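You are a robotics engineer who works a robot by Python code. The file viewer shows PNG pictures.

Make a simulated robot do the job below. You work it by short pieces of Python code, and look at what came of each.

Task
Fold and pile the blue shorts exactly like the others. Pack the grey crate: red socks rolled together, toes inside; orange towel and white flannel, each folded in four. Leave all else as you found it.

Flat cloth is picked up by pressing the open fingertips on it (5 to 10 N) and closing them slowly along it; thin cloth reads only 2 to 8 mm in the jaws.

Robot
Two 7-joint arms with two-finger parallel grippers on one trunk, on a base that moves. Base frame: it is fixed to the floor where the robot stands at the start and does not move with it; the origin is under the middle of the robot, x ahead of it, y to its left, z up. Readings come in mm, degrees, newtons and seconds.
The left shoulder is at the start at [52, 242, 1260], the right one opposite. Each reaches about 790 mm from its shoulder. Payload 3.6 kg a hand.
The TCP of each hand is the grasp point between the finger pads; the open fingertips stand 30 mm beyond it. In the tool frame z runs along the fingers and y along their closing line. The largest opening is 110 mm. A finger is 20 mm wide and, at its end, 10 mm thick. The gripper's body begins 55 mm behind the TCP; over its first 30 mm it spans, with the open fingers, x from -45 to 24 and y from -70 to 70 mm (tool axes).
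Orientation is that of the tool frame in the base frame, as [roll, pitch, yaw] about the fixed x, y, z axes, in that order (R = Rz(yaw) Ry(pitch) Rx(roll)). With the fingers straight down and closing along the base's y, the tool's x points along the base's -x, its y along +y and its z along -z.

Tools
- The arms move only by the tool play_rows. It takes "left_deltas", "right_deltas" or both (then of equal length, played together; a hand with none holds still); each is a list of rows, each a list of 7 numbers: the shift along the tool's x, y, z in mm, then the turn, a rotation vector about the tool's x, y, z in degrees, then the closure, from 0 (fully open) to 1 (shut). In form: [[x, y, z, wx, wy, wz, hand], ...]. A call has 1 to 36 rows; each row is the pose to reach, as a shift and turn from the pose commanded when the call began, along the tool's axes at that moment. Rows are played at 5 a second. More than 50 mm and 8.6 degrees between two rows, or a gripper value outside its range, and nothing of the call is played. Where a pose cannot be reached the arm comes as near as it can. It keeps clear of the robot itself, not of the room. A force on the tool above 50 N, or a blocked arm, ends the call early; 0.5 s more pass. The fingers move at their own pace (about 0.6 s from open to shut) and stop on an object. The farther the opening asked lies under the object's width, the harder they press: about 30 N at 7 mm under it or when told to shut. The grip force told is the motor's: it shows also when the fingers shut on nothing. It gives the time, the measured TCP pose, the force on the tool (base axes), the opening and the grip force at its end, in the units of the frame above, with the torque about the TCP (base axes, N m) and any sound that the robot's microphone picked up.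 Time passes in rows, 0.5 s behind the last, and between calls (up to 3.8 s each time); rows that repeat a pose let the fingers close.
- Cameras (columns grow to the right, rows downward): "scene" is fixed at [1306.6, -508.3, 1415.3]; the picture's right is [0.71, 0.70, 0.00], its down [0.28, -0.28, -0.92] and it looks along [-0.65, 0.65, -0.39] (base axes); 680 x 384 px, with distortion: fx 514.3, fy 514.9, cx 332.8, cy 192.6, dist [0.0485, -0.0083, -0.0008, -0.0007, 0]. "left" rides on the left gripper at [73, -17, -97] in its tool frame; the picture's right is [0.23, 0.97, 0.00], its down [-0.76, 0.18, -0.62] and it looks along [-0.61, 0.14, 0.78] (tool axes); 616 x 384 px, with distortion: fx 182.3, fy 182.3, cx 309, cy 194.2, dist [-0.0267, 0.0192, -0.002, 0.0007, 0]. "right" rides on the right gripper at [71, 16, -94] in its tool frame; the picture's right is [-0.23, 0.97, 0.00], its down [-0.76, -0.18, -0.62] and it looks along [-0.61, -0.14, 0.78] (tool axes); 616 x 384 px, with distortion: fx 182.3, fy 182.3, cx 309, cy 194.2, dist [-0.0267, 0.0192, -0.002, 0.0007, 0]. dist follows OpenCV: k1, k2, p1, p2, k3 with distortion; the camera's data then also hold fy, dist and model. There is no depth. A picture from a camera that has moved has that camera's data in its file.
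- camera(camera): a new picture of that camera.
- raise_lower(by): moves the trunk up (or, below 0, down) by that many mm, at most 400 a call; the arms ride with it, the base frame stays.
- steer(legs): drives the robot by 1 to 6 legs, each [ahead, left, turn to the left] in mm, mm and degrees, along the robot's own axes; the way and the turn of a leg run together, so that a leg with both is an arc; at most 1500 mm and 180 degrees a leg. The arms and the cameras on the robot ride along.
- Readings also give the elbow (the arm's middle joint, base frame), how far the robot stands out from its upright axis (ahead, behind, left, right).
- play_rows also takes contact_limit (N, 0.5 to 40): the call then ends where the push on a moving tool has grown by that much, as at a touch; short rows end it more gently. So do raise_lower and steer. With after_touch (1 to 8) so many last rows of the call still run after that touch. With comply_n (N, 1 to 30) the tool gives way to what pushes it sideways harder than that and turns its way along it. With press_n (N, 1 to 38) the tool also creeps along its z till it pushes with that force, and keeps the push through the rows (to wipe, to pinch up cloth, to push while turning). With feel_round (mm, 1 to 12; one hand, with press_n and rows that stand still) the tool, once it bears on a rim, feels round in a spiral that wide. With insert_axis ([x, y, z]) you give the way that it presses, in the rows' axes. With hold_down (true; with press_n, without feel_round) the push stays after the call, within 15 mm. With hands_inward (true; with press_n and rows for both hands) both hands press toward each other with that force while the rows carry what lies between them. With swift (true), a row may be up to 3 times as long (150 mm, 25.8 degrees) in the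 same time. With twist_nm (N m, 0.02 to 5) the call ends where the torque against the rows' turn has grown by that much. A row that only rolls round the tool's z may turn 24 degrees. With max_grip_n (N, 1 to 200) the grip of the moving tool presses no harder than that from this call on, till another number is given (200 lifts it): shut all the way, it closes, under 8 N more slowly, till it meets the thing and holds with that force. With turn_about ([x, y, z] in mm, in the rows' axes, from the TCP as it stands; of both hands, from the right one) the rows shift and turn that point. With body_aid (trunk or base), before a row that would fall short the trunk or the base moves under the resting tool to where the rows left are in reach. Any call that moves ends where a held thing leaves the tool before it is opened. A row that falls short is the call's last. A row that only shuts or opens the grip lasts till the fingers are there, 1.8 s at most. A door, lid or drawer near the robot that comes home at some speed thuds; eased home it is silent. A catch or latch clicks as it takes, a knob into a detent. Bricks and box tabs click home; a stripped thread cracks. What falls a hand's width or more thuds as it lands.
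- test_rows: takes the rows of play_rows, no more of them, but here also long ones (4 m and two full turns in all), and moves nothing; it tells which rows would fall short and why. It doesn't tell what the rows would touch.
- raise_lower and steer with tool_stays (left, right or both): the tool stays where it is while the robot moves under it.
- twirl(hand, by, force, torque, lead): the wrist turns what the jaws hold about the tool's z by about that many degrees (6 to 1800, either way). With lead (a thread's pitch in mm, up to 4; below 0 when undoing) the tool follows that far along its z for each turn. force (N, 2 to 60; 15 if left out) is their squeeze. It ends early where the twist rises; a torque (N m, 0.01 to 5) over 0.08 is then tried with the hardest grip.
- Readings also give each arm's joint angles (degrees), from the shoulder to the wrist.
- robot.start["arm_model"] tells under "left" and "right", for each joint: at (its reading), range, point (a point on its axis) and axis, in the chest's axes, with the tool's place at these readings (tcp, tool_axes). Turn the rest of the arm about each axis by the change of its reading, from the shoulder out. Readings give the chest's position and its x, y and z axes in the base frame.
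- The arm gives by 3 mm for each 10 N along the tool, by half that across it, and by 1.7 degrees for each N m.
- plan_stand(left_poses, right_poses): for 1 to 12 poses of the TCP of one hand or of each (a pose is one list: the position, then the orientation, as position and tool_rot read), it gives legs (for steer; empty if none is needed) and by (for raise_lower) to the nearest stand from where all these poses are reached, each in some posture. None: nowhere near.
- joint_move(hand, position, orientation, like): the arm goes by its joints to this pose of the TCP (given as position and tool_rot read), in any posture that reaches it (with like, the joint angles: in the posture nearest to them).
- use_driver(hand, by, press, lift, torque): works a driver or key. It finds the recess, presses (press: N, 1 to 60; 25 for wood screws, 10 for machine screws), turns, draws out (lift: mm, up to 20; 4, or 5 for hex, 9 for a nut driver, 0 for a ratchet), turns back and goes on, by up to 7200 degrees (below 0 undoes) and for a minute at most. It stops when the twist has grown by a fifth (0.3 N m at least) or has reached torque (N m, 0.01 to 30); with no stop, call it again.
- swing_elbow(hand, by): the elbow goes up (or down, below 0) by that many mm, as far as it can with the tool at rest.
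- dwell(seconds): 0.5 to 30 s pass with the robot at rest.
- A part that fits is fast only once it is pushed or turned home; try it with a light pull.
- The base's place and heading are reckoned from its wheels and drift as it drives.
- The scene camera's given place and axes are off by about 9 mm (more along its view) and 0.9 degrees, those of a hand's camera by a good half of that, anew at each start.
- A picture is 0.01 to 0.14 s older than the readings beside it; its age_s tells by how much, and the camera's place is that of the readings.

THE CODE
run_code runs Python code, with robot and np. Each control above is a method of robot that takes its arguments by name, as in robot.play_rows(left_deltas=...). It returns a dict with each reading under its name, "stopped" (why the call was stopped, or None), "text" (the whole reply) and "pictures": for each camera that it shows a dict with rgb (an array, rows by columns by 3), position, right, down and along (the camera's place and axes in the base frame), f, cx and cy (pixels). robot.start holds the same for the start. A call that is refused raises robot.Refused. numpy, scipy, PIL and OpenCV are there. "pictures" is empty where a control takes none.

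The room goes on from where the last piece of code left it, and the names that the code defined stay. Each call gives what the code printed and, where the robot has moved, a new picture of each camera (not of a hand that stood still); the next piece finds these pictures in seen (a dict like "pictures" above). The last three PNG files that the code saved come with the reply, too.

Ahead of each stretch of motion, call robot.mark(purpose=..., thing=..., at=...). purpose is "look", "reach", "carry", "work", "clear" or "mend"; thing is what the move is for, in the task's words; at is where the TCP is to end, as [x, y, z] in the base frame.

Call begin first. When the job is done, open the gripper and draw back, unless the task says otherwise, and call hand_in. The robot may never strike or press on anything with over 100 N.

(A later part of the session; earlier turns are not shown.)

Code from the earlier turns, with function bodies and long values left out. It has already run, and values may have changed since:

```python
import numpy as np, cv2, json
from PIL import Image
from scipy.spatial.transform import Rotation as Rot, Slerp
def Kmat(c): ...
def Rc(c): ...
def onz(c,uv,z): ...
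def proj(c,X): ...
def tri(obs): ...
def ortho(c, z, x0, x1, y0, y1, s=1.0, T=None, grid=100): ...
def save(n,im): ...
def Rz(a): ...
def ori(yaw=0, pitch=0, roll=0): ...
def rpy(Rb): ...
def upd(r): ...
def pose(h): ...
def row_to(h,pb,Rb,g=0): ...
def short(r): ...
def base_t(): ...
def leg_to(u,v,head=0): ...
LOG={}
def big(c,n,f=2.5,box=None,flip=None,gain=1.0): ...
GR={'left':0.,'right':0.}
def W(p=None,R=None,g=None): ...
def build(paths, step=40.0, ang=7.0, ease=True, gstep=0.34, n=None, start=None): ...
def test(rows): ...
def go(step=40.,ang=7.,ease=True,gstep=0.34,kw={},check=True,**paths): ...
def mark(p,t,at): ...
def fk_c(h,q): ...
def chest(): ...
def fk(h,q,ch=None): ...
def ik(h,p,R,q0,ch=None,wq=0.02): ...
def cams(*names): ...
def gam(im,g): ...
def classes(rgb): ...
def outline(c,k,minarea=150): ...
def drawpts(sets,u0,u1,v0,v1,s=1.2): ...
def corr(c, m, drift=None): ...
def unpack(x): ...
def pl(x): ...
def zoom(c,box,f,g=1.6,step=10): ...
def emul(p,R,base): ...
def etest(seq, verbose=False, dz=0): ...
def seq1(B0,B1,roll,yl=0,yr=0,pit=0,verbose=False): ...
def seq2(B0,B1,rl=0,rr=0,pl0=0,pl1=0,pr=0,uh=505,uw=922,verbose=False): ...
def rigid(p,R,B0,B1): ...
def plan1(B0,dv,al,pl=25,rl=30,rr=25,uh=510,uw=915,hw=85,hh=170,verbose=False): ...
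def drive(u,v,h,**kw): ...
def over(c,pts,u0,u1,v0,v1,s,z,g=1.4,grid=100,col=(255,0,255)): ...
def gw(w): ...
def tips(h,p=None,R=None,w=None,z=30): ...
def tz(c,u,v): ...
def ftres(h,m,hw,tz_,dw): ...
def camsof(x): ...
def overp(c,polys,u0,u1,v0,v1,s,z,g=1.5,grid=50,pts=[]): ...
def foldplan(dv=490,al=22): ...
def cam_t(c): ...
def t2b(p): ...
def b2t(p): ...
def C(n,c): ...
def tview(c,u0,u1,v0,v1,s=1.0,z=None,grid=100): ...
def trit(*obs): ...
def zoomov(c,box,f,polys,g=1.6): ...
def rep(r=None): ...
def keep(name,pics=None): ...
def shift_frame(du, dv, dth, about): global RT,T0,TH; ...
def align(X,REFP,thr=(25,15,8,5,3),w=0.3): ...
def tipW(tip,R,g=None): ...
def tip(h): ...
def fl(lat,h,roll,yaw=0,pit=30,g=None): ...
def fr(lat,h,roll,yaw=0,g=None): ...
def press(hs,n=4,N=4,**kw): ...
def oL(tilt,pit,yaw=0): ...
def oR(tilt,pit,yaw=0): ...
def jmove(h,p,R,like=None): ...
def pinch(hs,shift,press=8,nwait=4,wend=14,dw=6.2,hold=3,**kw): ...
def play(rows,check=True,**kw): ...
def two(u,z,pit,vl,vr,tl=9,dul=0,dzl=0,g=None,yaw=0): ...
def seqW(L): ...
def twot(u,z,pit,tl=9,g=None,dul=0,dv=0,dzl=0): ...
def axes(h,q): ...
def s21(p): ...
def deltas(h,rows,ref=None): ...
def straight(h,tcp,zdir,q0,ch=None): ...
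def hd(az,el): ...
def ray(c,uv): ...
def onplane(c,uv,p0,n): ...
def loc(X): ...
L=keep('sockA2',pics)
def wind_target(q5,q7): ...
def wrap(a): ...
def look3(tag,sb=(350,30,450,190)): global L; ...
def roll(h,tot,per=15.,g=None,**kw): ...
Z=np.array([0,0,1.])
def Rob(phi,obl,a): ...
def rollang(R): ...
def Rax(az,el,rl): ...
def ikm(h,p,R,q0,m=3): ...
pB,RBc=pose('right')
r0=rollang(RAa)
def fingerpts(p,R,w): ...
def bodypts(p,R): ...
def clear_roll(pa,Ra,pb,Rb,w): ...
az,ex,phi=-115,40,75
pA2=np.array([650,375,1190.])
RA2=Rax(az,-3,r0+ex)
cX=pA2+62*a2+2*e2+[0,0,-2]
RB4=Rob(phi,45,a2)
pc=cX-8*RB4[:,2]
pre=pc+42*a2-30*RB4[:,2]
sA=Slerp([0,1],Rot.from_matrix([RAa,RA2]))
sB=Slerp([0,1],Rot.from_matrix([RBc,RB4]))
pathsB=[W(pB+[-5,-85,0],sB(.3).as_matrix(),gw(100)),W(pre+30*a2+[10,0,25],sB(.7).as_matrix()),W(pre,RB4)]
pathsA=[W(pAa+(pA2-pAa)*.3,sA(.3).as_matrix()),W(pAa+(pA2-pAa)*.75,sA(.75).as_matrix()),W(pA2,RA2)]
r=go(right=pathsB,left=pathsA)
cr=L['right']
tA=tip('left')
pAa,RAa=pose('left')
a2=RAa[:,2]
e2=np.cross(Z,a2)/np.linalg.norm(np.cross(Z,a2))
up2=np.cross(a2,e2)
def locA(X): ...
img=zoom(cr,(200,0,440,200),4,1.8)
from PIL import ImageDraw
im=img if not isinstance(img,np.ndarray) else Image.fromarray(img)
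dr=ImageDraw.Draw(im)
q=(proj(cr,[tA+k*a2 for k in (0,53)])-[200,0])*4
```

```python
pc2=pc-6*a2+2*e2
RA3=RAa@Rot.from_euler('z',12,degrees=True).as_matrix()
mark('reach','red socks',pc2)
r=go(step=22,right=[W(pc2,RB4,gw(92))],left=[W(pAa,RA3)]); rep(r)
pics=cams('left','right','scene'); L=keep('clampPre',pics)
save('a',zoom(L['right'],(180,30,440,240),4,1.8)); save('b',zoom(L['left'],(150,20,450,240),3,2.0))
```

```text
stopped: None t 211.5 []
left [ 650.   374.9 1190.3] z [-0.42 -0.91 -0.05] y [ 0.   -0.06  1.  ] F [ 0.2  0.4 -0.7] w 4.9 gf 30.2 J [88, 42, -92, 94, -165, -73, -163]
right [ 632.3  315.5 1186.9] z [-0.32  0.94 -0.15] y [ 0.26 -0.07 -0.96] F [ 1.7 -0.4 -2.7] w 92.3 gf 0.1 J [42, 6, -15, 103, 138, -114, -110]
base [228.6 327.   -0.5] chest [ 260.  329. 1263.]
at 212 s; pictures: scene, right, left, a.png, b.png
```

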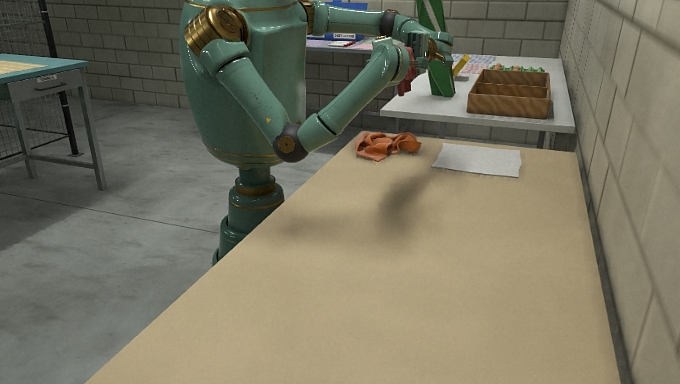

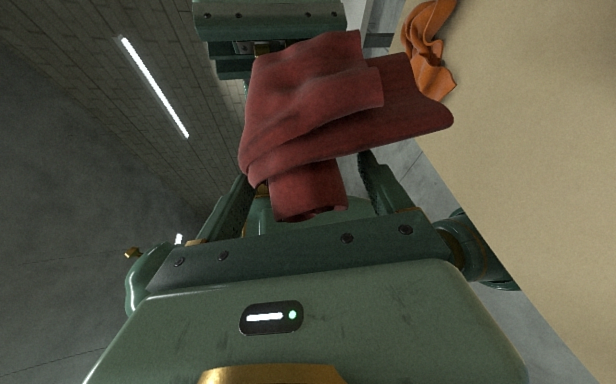

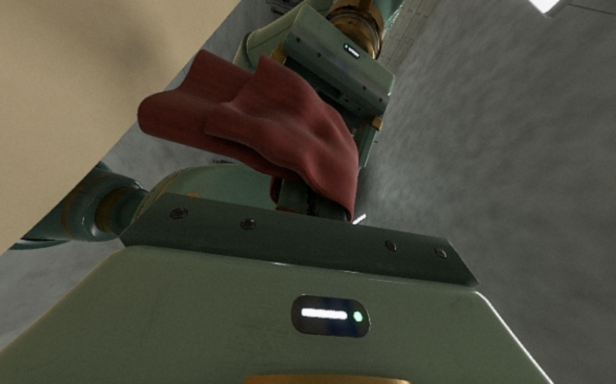

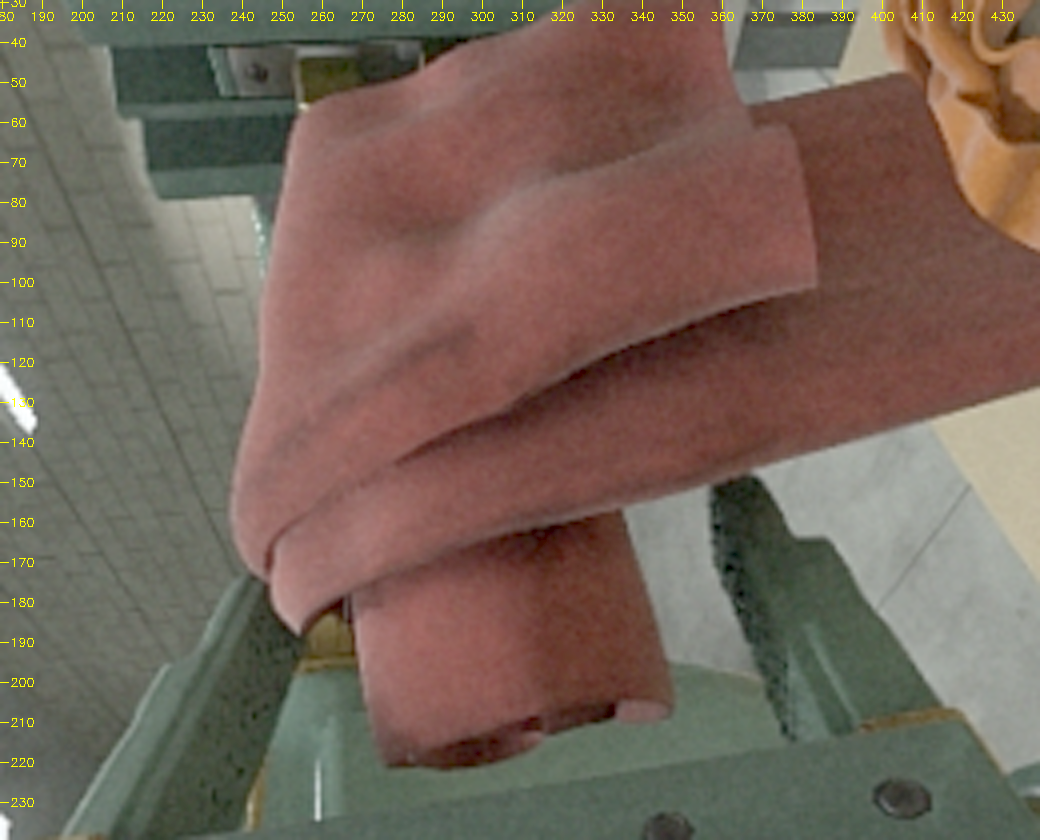

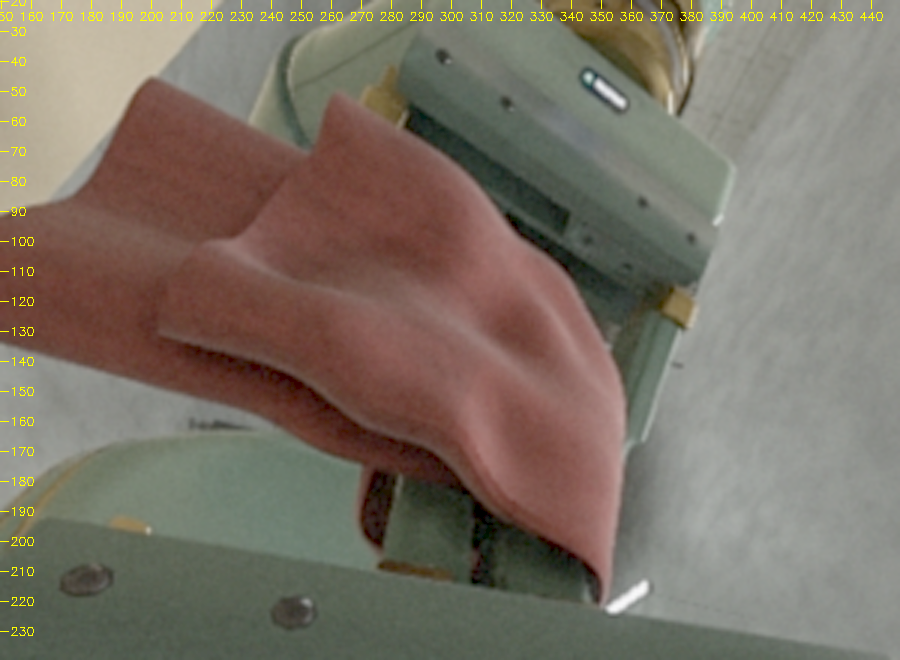

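```python
c1=LOG['wind5']['right']; c2=L['right']; pBb,RBb=pose('right')
for nm,a,b in [('endTop',(273,141),(276,219)),('endBot',(330,122),(347,206)),('centre',(302,128),(312,213)),('legEdge',(255,111),(254,188)),('cuffTip',(415,37),(454,118)),('cuff2',(361,18),(383,101))]:
    X,e=trit((c1,a),(c2,b)); print(nm,locA(X).tolist(),(RBb.T@(X-pBb)).round(0),e)
print(locA(np.array(tips('right')).reshape(-1,3)).tolist())
# A's body front face as seen by B's camera vs told
pAa,RAa=pose('left')
P=np.array([pAa+RAa@np.array([x,y,-55]) for x in (24,) for y in (-70,70)]); print(proj(c2,P).round(0))
print(proj(L['left'],np.array([pBb+RBb@np.array([24,y,-55]) for y in (-70,70)])).round(0))
```

```text
endTop [[47.0, -1.0, 22.0]] [-13. -22.  -9.] [[-0.0, -0.0], [0.0, -0.0]]
endBot [[46.0, 22.0, -27.0]] [ -6.  31. -14.] [[0.3, -0.1], [-0.3, 0.1]]
centre [[47.0, 18.0, -4.0]] [ -5.   7. -17.] [[0.1, -0.0], [-0.1, 0.0]]
legEdge [[23.0, 10.0, 33.0]] [ 13. -30.  -2.] [[-0.0, -0.0], [0.1, 0.0]]
cuffTip [[9.0, 55.0, -87.0]] [32. 97.  0.] [[-1.4, 1.2], [2.0, -1.0]]
cuff2 [[-3.0, 59.0, -47.0]] [50. 59. -1.] [[-3.0, 2.1], [4.0, -1.8]]
[[18.0, -7.0, -51.0], [3.0, 7.0, -48.0], [3.0, 9.0, -57.0], [18.0, -4.0, -61.0], [17.0, -31.0, 38.0], [3.0, -17.0, 42.0], [3.0, -20.0, 51.0], [17.0, -34.0, 48.0]]
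[[367.  34.]
 [174.  35.]]
[[402. 114.]
 [267.  10.]]
at 212 s; pictures: none, as the robot has not moved
```

```python
pq=pBb+3*RBb[:,1]
rows={'right':[(pBb+(pq-pBb)*min(1,(i+1)/3),RBb,gw(w)) for i,w in enumerate((74,58,46,36,28,22,18,18))]}
mark('reach','red socks',pq)
r=play(rows,check=False); rep(r)
pics=cams('left','right','scene'); L=keep('clamp',pics)
save('a',zoom(L['right'],(180,30,440,240),4,1.8)); save('b',zoom(L['left'],(150,20,450,240),3,2.0))
```

```text
stopped: None t 214.0 []
left [ 652.7  376.6 1188. ] z [-0.41 -0.91 -0.06] y [ 0.   -0.06  1.  ] F [ 6.4  2.1 -6.5] w 4.9 gf 30.2 J [89, 42, -92, 94, -165, -73, -163]
right [ 631.8  314.7 1185.6] z [-0.32  0.94 -0.14] y [ 0.26 -0.05 -0.96] F [-4.2 -2.4  2.9] w 20.2 gf 10.3 J [41, 6, -15, 103, 139, -114, -110]
base [228.6 327.   -0.5] chest [ 260.  329. 1263.]
at 214 s; pictures: scene, right, a.png, b.png
```

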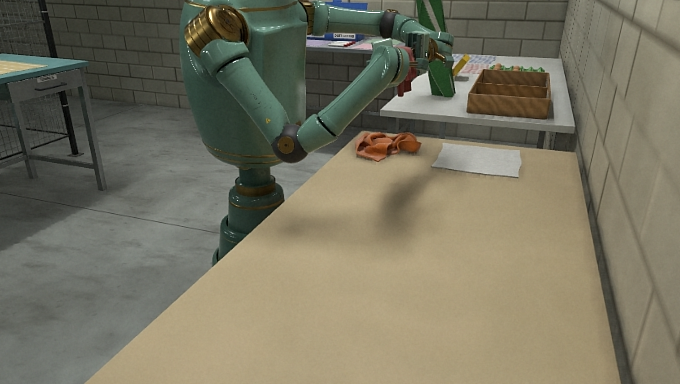

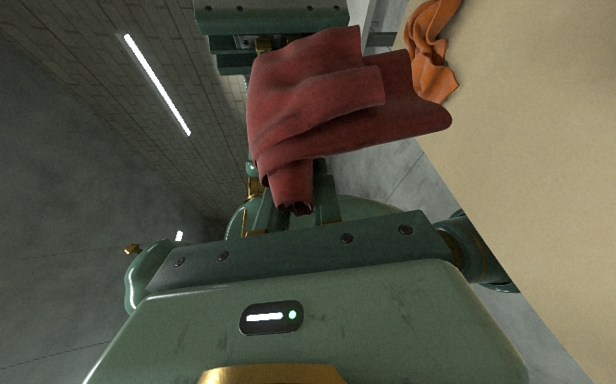

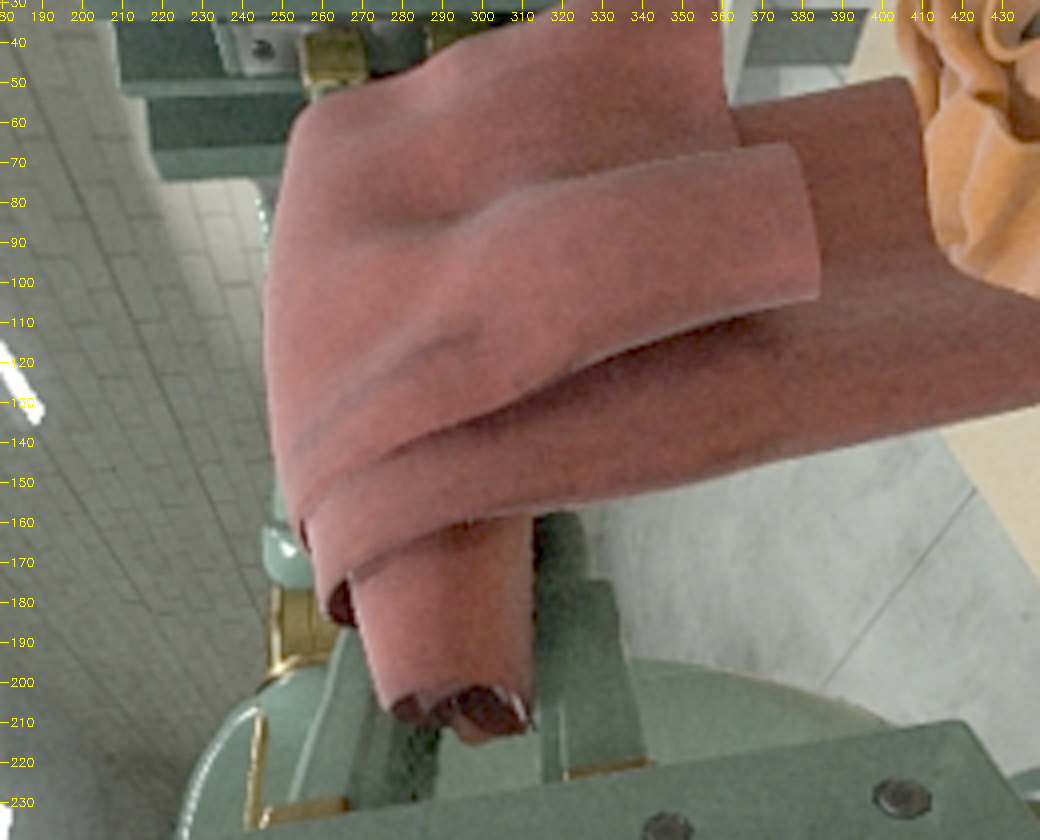

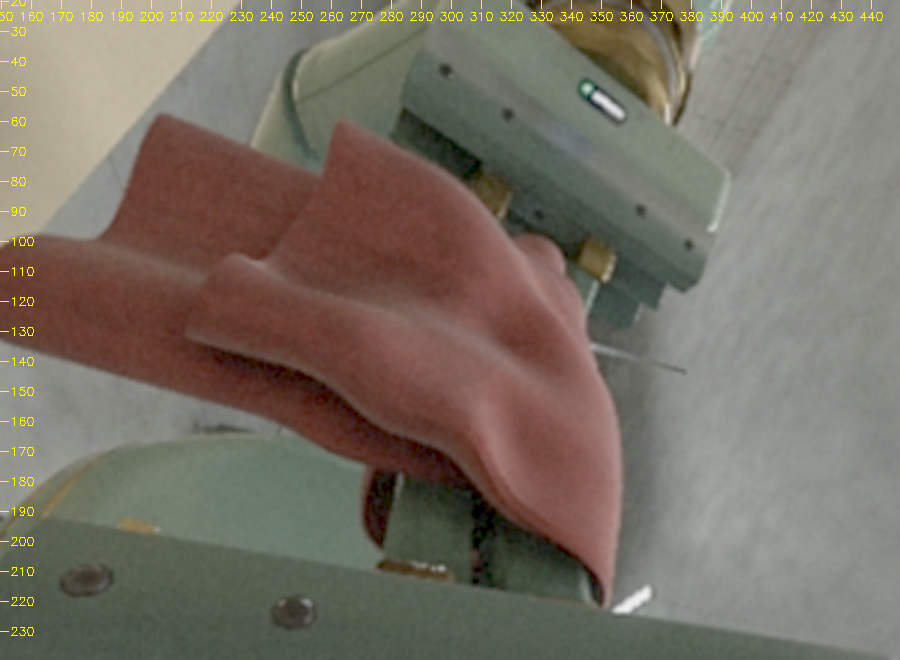

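```python
g=gw(12)
mark('clear','red socks',pose('left')[0]-90*a2)
r=robot.play_rows(left_deltas=[[2,-3,-1,0,0,0,1.0],[4,-6,-3,0,0,0,g],[4,-6,-4,0,0,0,g],[4,-6,-7,0,0,0,g],[4,-6,-12,0,0,0,g],[3,-5,-18,0,0,0,g],[3,-5,-25,0,0,0,g]]); GR['left']=g; rep(r)
pics=cams('left','right','scene'); L=keep('wd1',pics)
save('a',zoom(L['right'],(180,0,470,240),3,1.8)); save('b',zoom(L['left'],(150,20,450,240),3,2.0))
```

```text
stopped: stopped in row 7 (right hand): the held thing left the tool; the commanded pose is now the measured one t 216.2 ['stopped in row 7 (right hand): the held thing left the tool; the commanded pose is now the measured one']
left [ 663.3  396.4 1186. ] z [-0.42 -0.9  -0.05] y [ 0.01 -0.06  1.  ] F [ 0.2 -1.1 -1.1] w 11.7 gf 0.1 J [89, 43, -93, 90, -162, -79, -162]
right [ 633.4  315.7 1183.3] z [-0.32  0.94 -0.15] y [ 0.26 -0.06 -0.96] F [ 2.2  1.2 -2.4] w 18.5 gf 1.5 J [41, 6, -15, 102, 138, -114, -110]
base [228.6 327.   -0.5] chest [ 260.  329. 1263.]
at 217 s; pictures: scene, left, a.png, b.png
```

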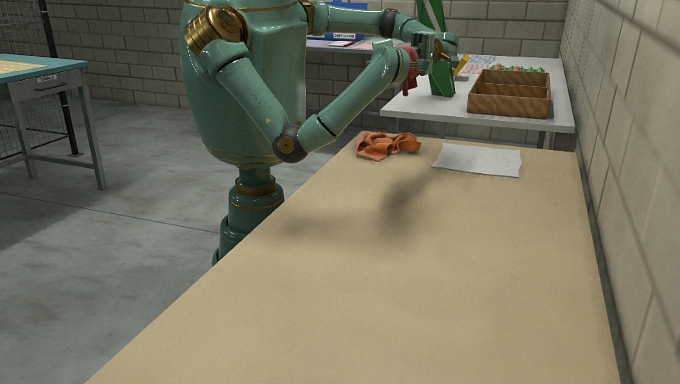

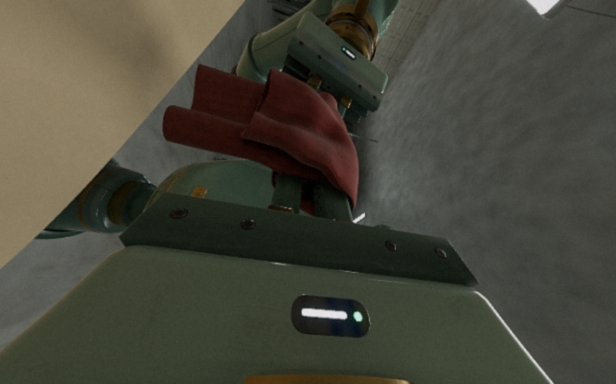

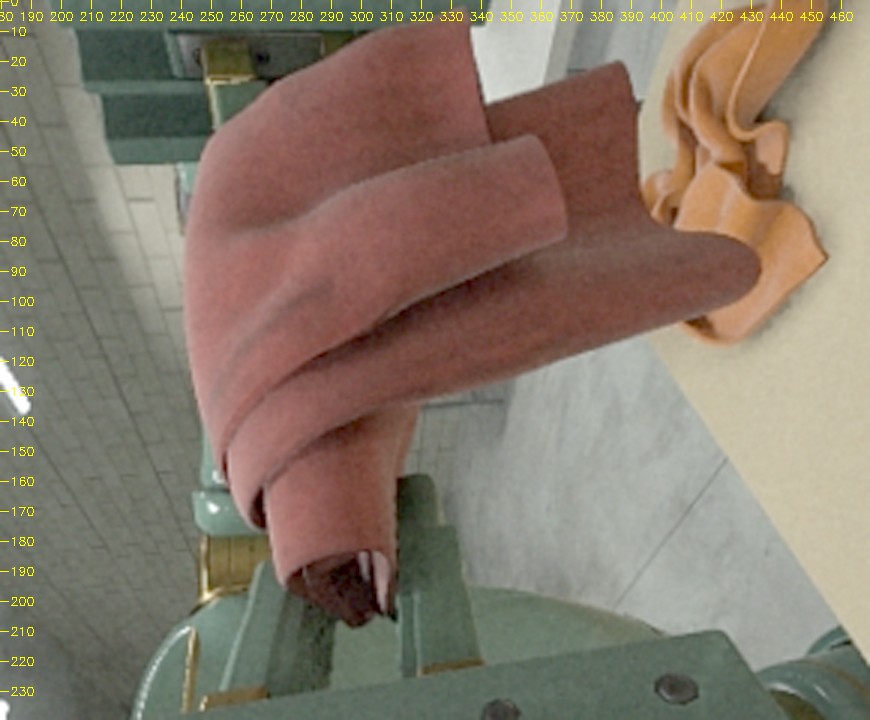

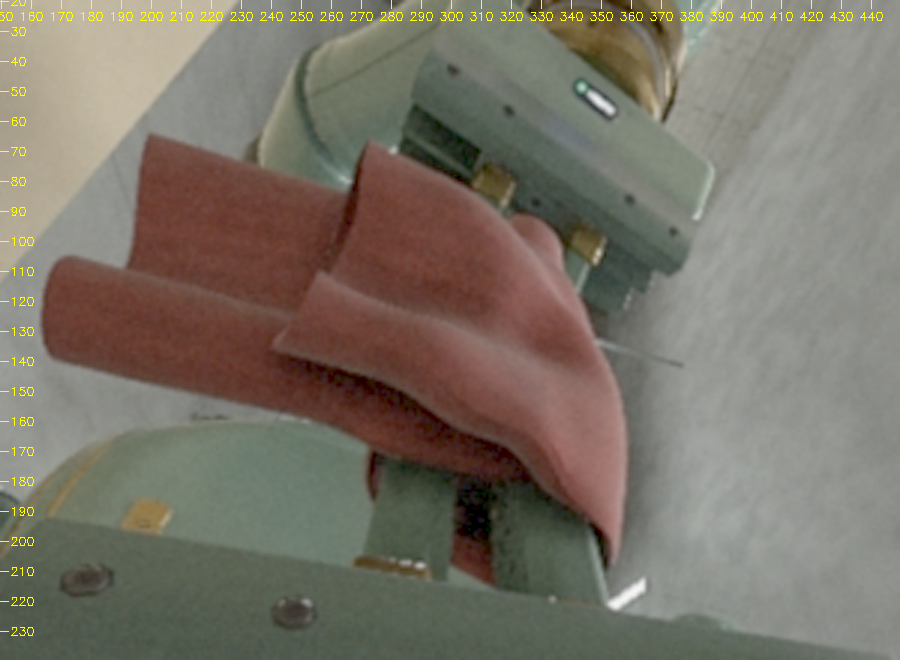

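```python
mark('mend','red socks',pose('right')[0])
r=robot.play_rows(right_deltas=[[2,0,2,0,0,0,gw(10)],[3,0,3,0,0,0,1.0],[3,0,3,0,0,0,1.0]]); GR['right']=1.0; rep(r)
pics=cams('left','right','scene'); L=keep('wd2',pics)
save('a',zoom(L['right'],(220,100,380,240),6,2.0)); save('b',zoom(L['left'],(230,110,400,240),5,2.4))
```

```text
stopped: None t 217.7 []
left [ 663.6  396.3 1186.2] z [-0.42 -0.9  -0.05] y [ 0.01 -0.06  1.  ] F [ 0.4  0.7 -0.9] w 11.7 gf 0.1 J [89, 43, -93, 90, -162, -79, -162]
right [ 635.1  318.7 1184.3] z [-0.32  0.94 -0.14] y [ 0.26 -0.06 -0.96] F [ 1.8 -0.9 -2.9] w 11.7 gf 30.2 J [42, 6, -16, 102, 138, -114, -110]
base [228.6 327.   -0.5] chest [ 260.  329. 1263.]
at 218 s; pictures: scene, right, a.png, b.png
```

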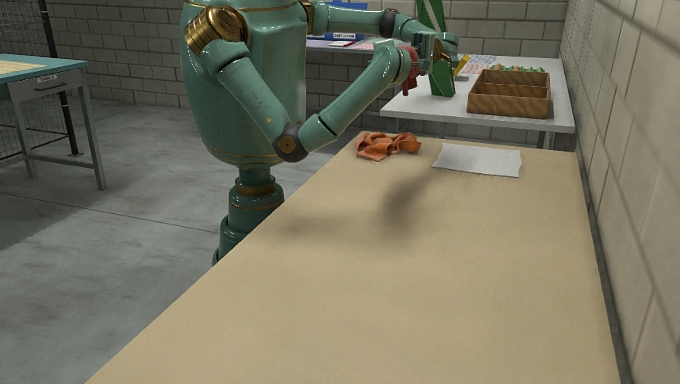

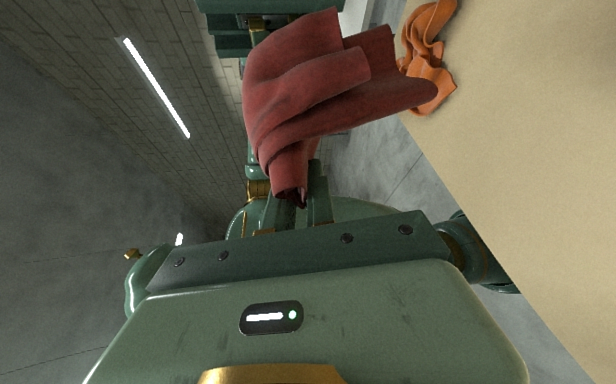

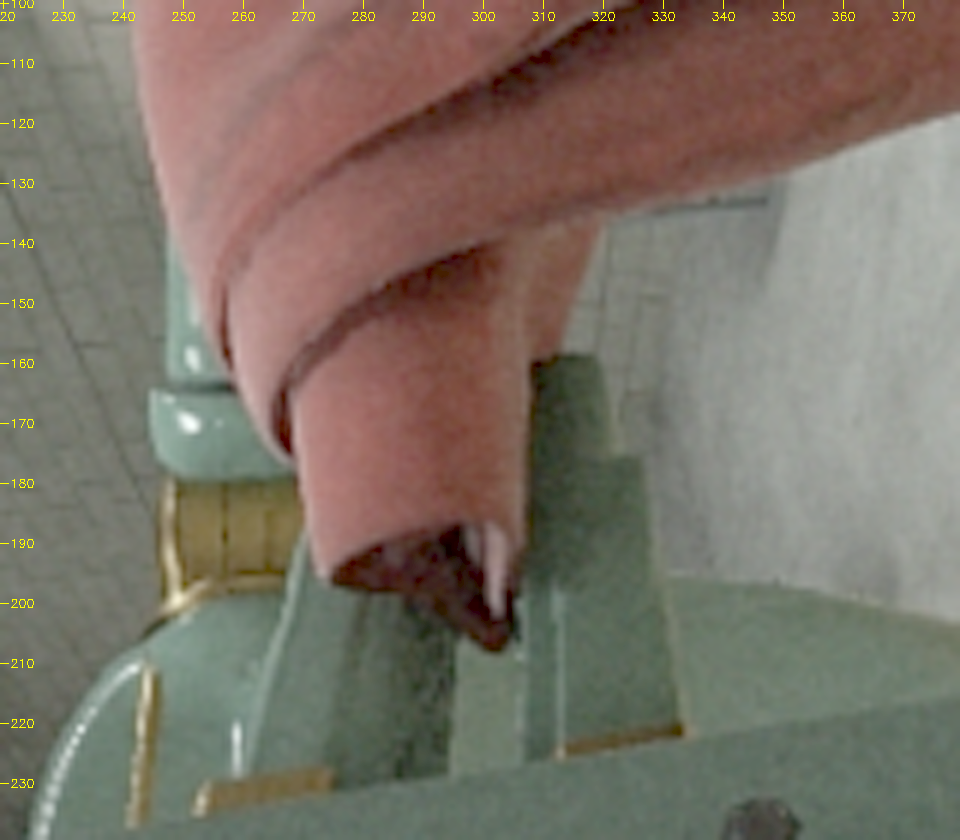

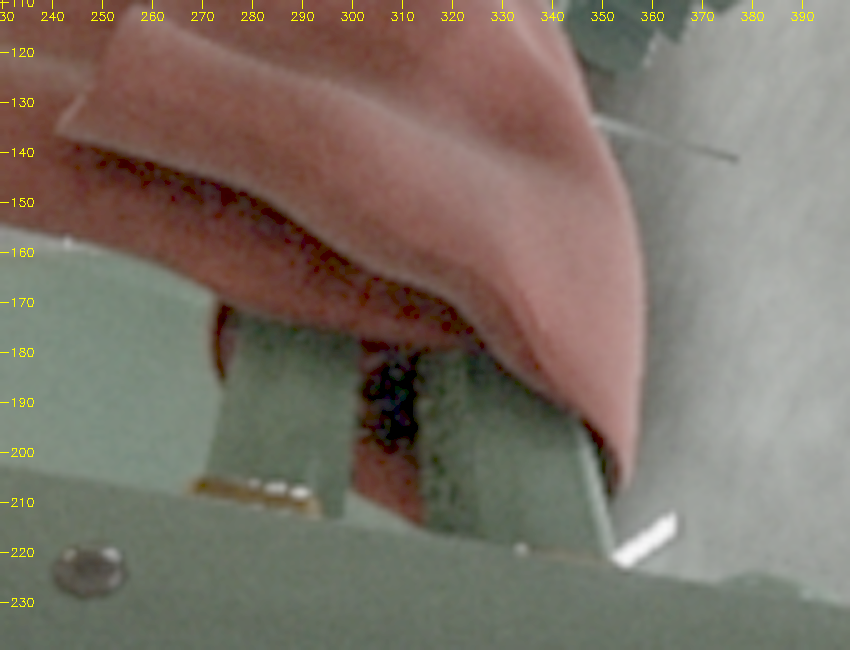

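```python
g=gw(12)
mark('clear','red socks',pose('left')[0]-70*a2)
r=robot.play_rows(left_deltas=[[0,0,-z,0,0,0,g] for z in (2,5,9,13,17,21,25,28)]); rep(r)
pics=cams('left','right','scene'); L=keep('wd3',pics)
save('a',zoom(L['right'],(180,0,470,240),3,1.8)); save('b',zoom(L['left'],(150,20,450,240),3,2.4))
```

```text
stopped: None t 219.6 []
left [ 675.1  421.4 1187.6] z [-0.42 -0.91 -0.05] y [ 0.01 -0.06  1.  ] F [ 0.4 -0.2 -0.6] w 11.9 gf 0.1 J [89, 44, -93, 86, -160, -86, -160]
right [ 635.2  319.6 1183.6] z [-0.32  0.94 -0.14] y [ 0.26 -0.06 -0.96] F [ 1.9  0.  -2.9] w 11.7 gf 30.3 J [42, 5, -16, 102, 138, -114, -110]
base [228.6 327.   -0.5] chest [ 260.  329. 1263.]
at 220 s; pictures: scene, left, a.png, b.png
```

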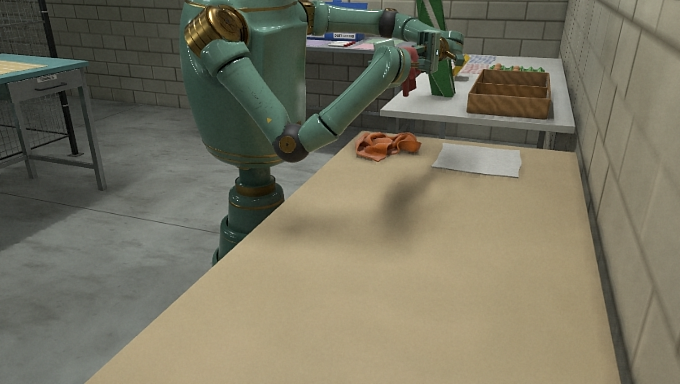

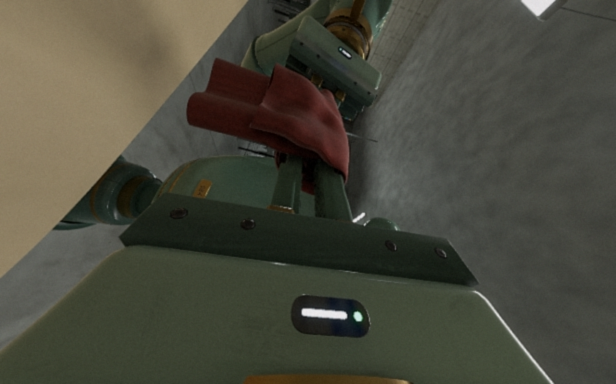

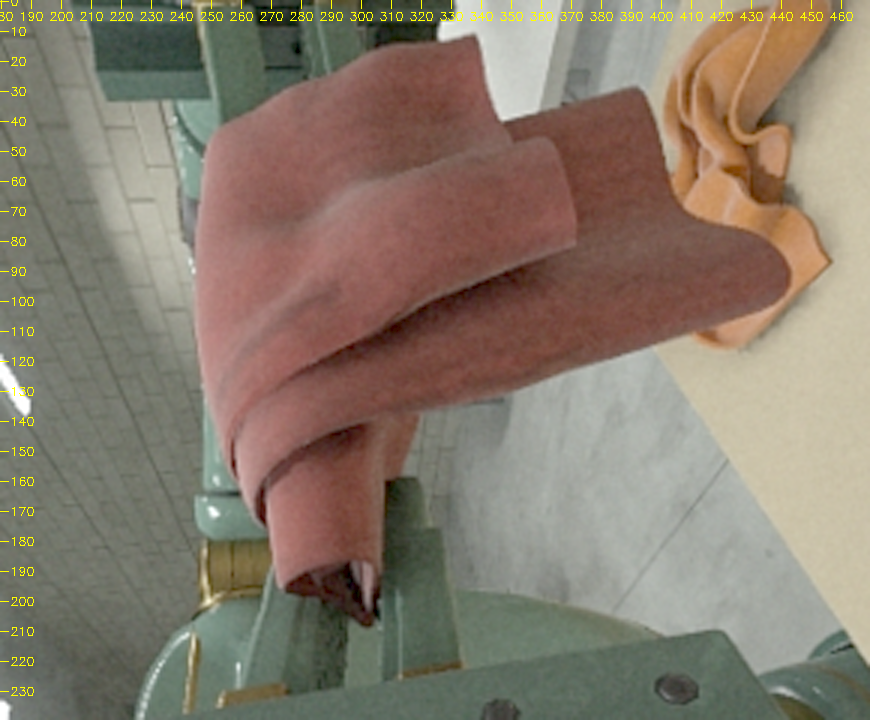

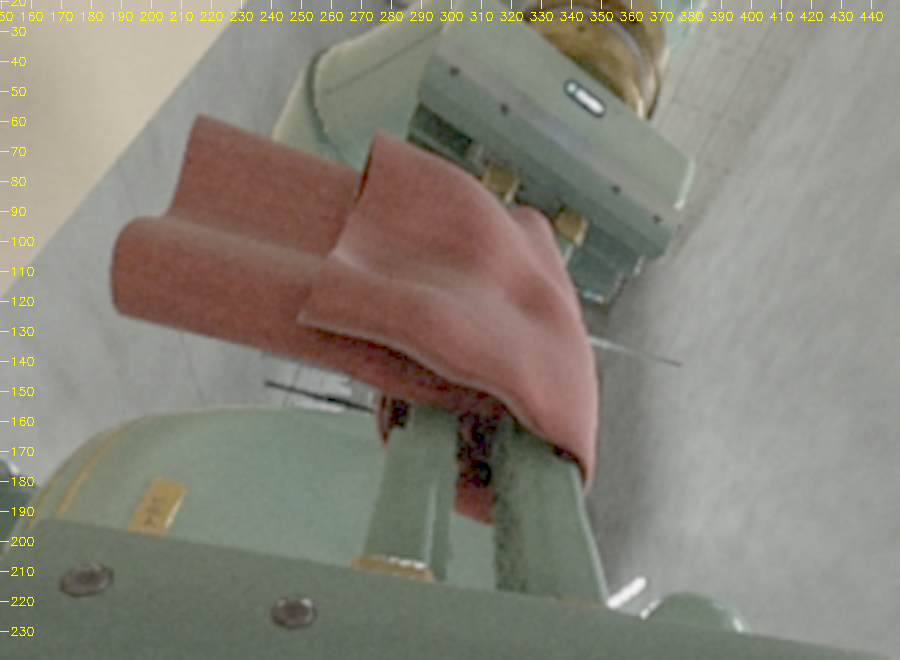

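```python
r=robot.play_rows(left_deltas=[[0,y,-z,0,0,0,g] for y,z in ((0,4),(-1,10),(-2,17),(-4,25),(-6,34),(-8,45),(-9,57),(-9,65))]); rep(r)
pics=cams('left','right','scene'); L=keep('wd4',pics)
save('a',zoom(L['right'],(180,0,470,240),3,1.8)); save('b',zoom(L['left'],(200,40,400,220),5,2.4))
```

```text
stopped: None t 221.6 []
left [ 703.   481.7 1182. ] z [-0.42 -0.91 -0.05] y [ 0.01 -0.06  1.  ] F [ 0.4 -0.1 -0.3] w 11.9 gf 0.1 J [88, 46, -92, 75, -153, -102, -154]
right [ 635.1  319.6 1183.6] z [-0.32  0.94 -0.14] y [ 0.26 -0.06 -0.96] F [ 1.9  0.  -2.8] w 11.7 gf 30.5 J [42, 5, -16, 102, 138, -114, -110]
base [228.6 327.   -0.5] chest [ 260.  329. 1263.]
at 222 s; pictures: scene, left, a.png, b.png
```

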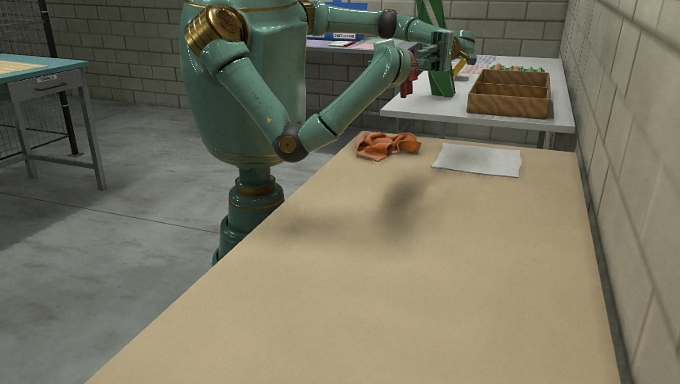

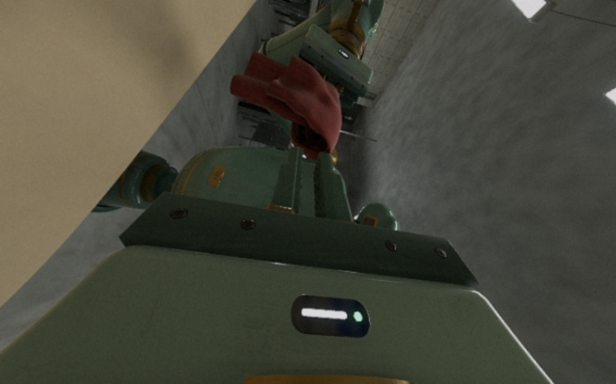

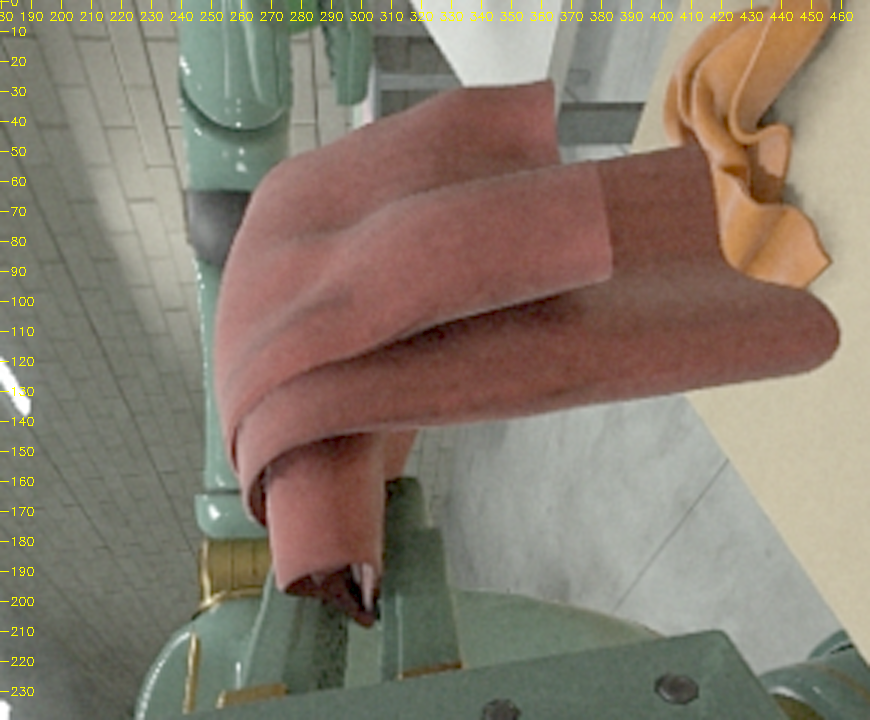

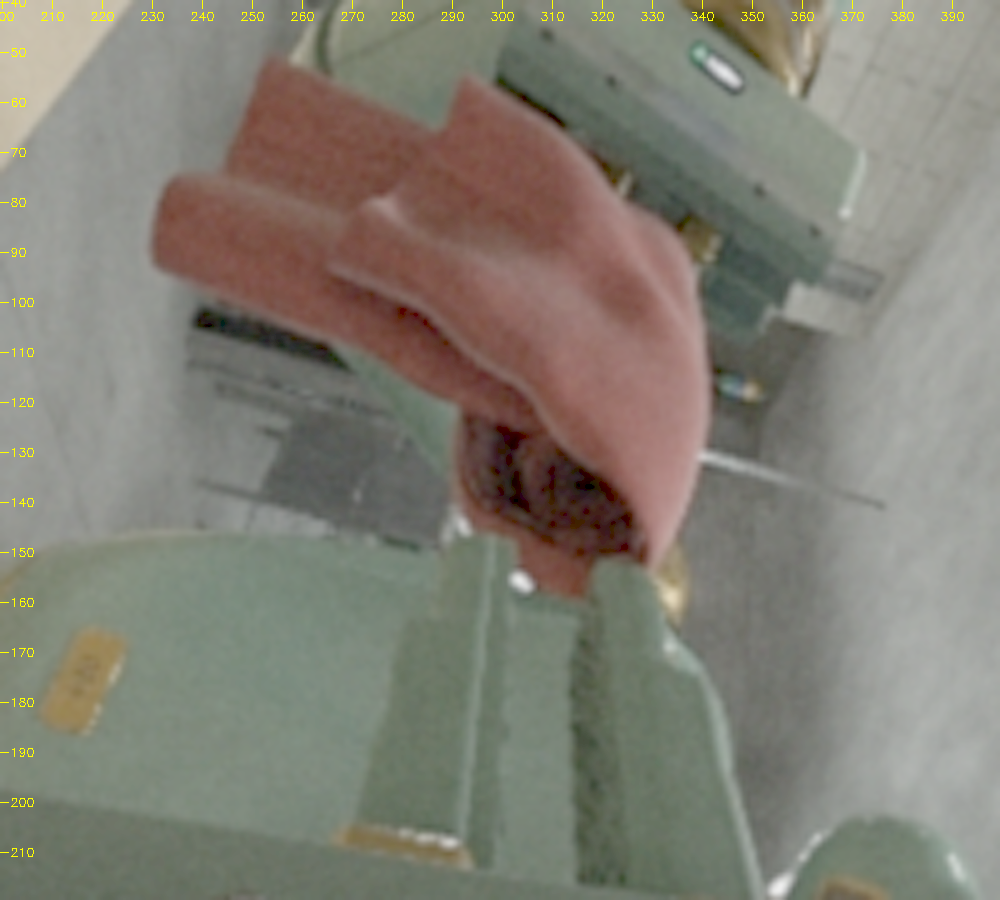

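```python
pB,RBc=pose('right')
def Bpose(phi,az,el): return Rob(phi,45,hd(az,el))
print(np.degrees(Rot.from_matrix(Bpose(75,-115,-3).T@RBc).magnitude()))
pCar=np.array([700,30,1090.])
wp=[W(pB+[-8,-50,-5],Bpose(55,-122,-10)),W([640,170,1150],Bpose(20,-148,-15)),W(pCar,Bpose(-22,-190,-15))]
rowsB=build({'right':wp},step=35,ang=6.5); print(len(rowsB['right']),test(rowsB))
for base in [(250,-620,15),(250,-600,20),(245,-640,10)]:
    print(base,etest([((228,327,0),{'right':(p_,R_)}) for p_,R_,_ in rowsB['right'][3::4]]+[(base,{'right':(p_,Bpose(-22,-180,el))}) for p_,el in (((900,-880,1020),-12),((960,-880,900),-5),((960,-935,845),0),((900,-910,930),0))]))
```

```text
0.10730547637828276
23 right hand would fall short: row 14, 15, 16, 17, 18, 19, 20 (row 14: joint 4 at its end (1 is at the shoulder); short by 11.0 mm and 5.0 degrees; another posture of the arm reaches the last pose; with body_aid the robot looks for a place from which the rows are in reach)
(250, -620, 15) right rows 4, 5: joint 4 at its end (1 is at the shoulder) 41.0 mm and 18.0
(250, -600, 20) right rows 4, 5: joint 4 at its end (1 is at the shoulder) 41.0 mm and 18.0
(245, -640, 10) right rows 4, 5: joint 4 at its end (1 is at the shoulder) 41.0 mm and 18.0
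at 222 s; pictures: scene
```

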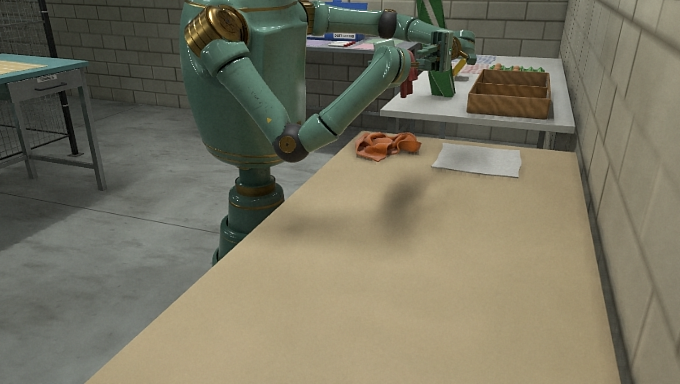

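```python
pCar=np.array([790,0,1050.])
wp=[W(pB+[5,-50,-8],Bpose(55,-122,-10)),W([710,160,1130],Bpose(20,-148,-15)),W(pCar,Bpose(-22,-190,-15))]
rowsB=build({'right':wp},step=35,ang=6.5); print(len(rowsB['right']),test(rowsB))
for base in [(250,-620,15),(250,-600,20),(245,-640,10)]:
    print(base,etest([((228,327,0),{'right':(p_,R_)}) for p_,R_,_ in rowsB['right'][2::3]]+[(base,{'right':(p_,Bpose(-22,-180,el))}) for p_,el in (((900,-880,1020),-12),((960,-880,900),-5),((960,-935,845),0),((900,-910,930),0))]))
```

```text
23 every row is in reach
(250, -620, 15) every row is in reach
(250, -600, 20) every row is in reach
(245, -640, 10) every row is in reach
at 222 s; pictures: scene
```

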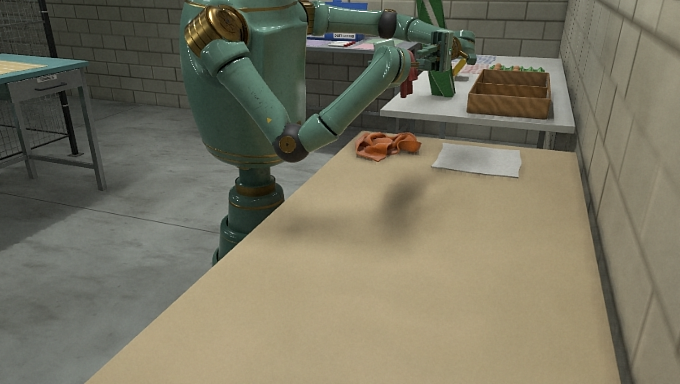

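```python
mark('work','red socks',pCar)
r=play(rowsB); rep(r)
pics=cams('left','right','scene'); L=keep('carryS',pics)
c=proj(L['scene'],pose('right')[0])[0].astype(int); print(c)
save('a',zoom(L['right'],(180,0,470,240),3,1.8)); save('b',zoom(L['scene'],(c[0]-60,c[1]-50,c[0]+80,c[1]+70),7,1.8))
c=proj(L['left'],pose('right')[0])[0].astype(int); print(c)
save('c',zoom(L['left'],(max(c[0]-60,0),max(c[1]-60,0),c[0]+60,c[1]+60),7,2.2))
```

```text
stopped: None t 226.8 []
left [ 702.3  481.  1181.7] z [-0.42 -0.9  -0.05] y [ 0.01 -0.06  1.  ] F [ 0.5 -0.1 -0.5] w 11.9 gf 0.0 J [88, 46, -92, 75, -154, -102, -154]
right [ 790.2   -0.8 1050.9] z [ 0.8  -0.41 -0.45] y [-0.25 -0.9   0.36] F [ 0.4 -1.  -0.5] w 10.8 gf 28.0 J [24, 14, -9, 112, 8, -91, -143]
base [228.6 327.   -0.5] chest [ 260.  329. 1263.]
[414 156]
[ 281 -238]
at 227 s; pictures: scene, right, a.png, b.png, c.png
```

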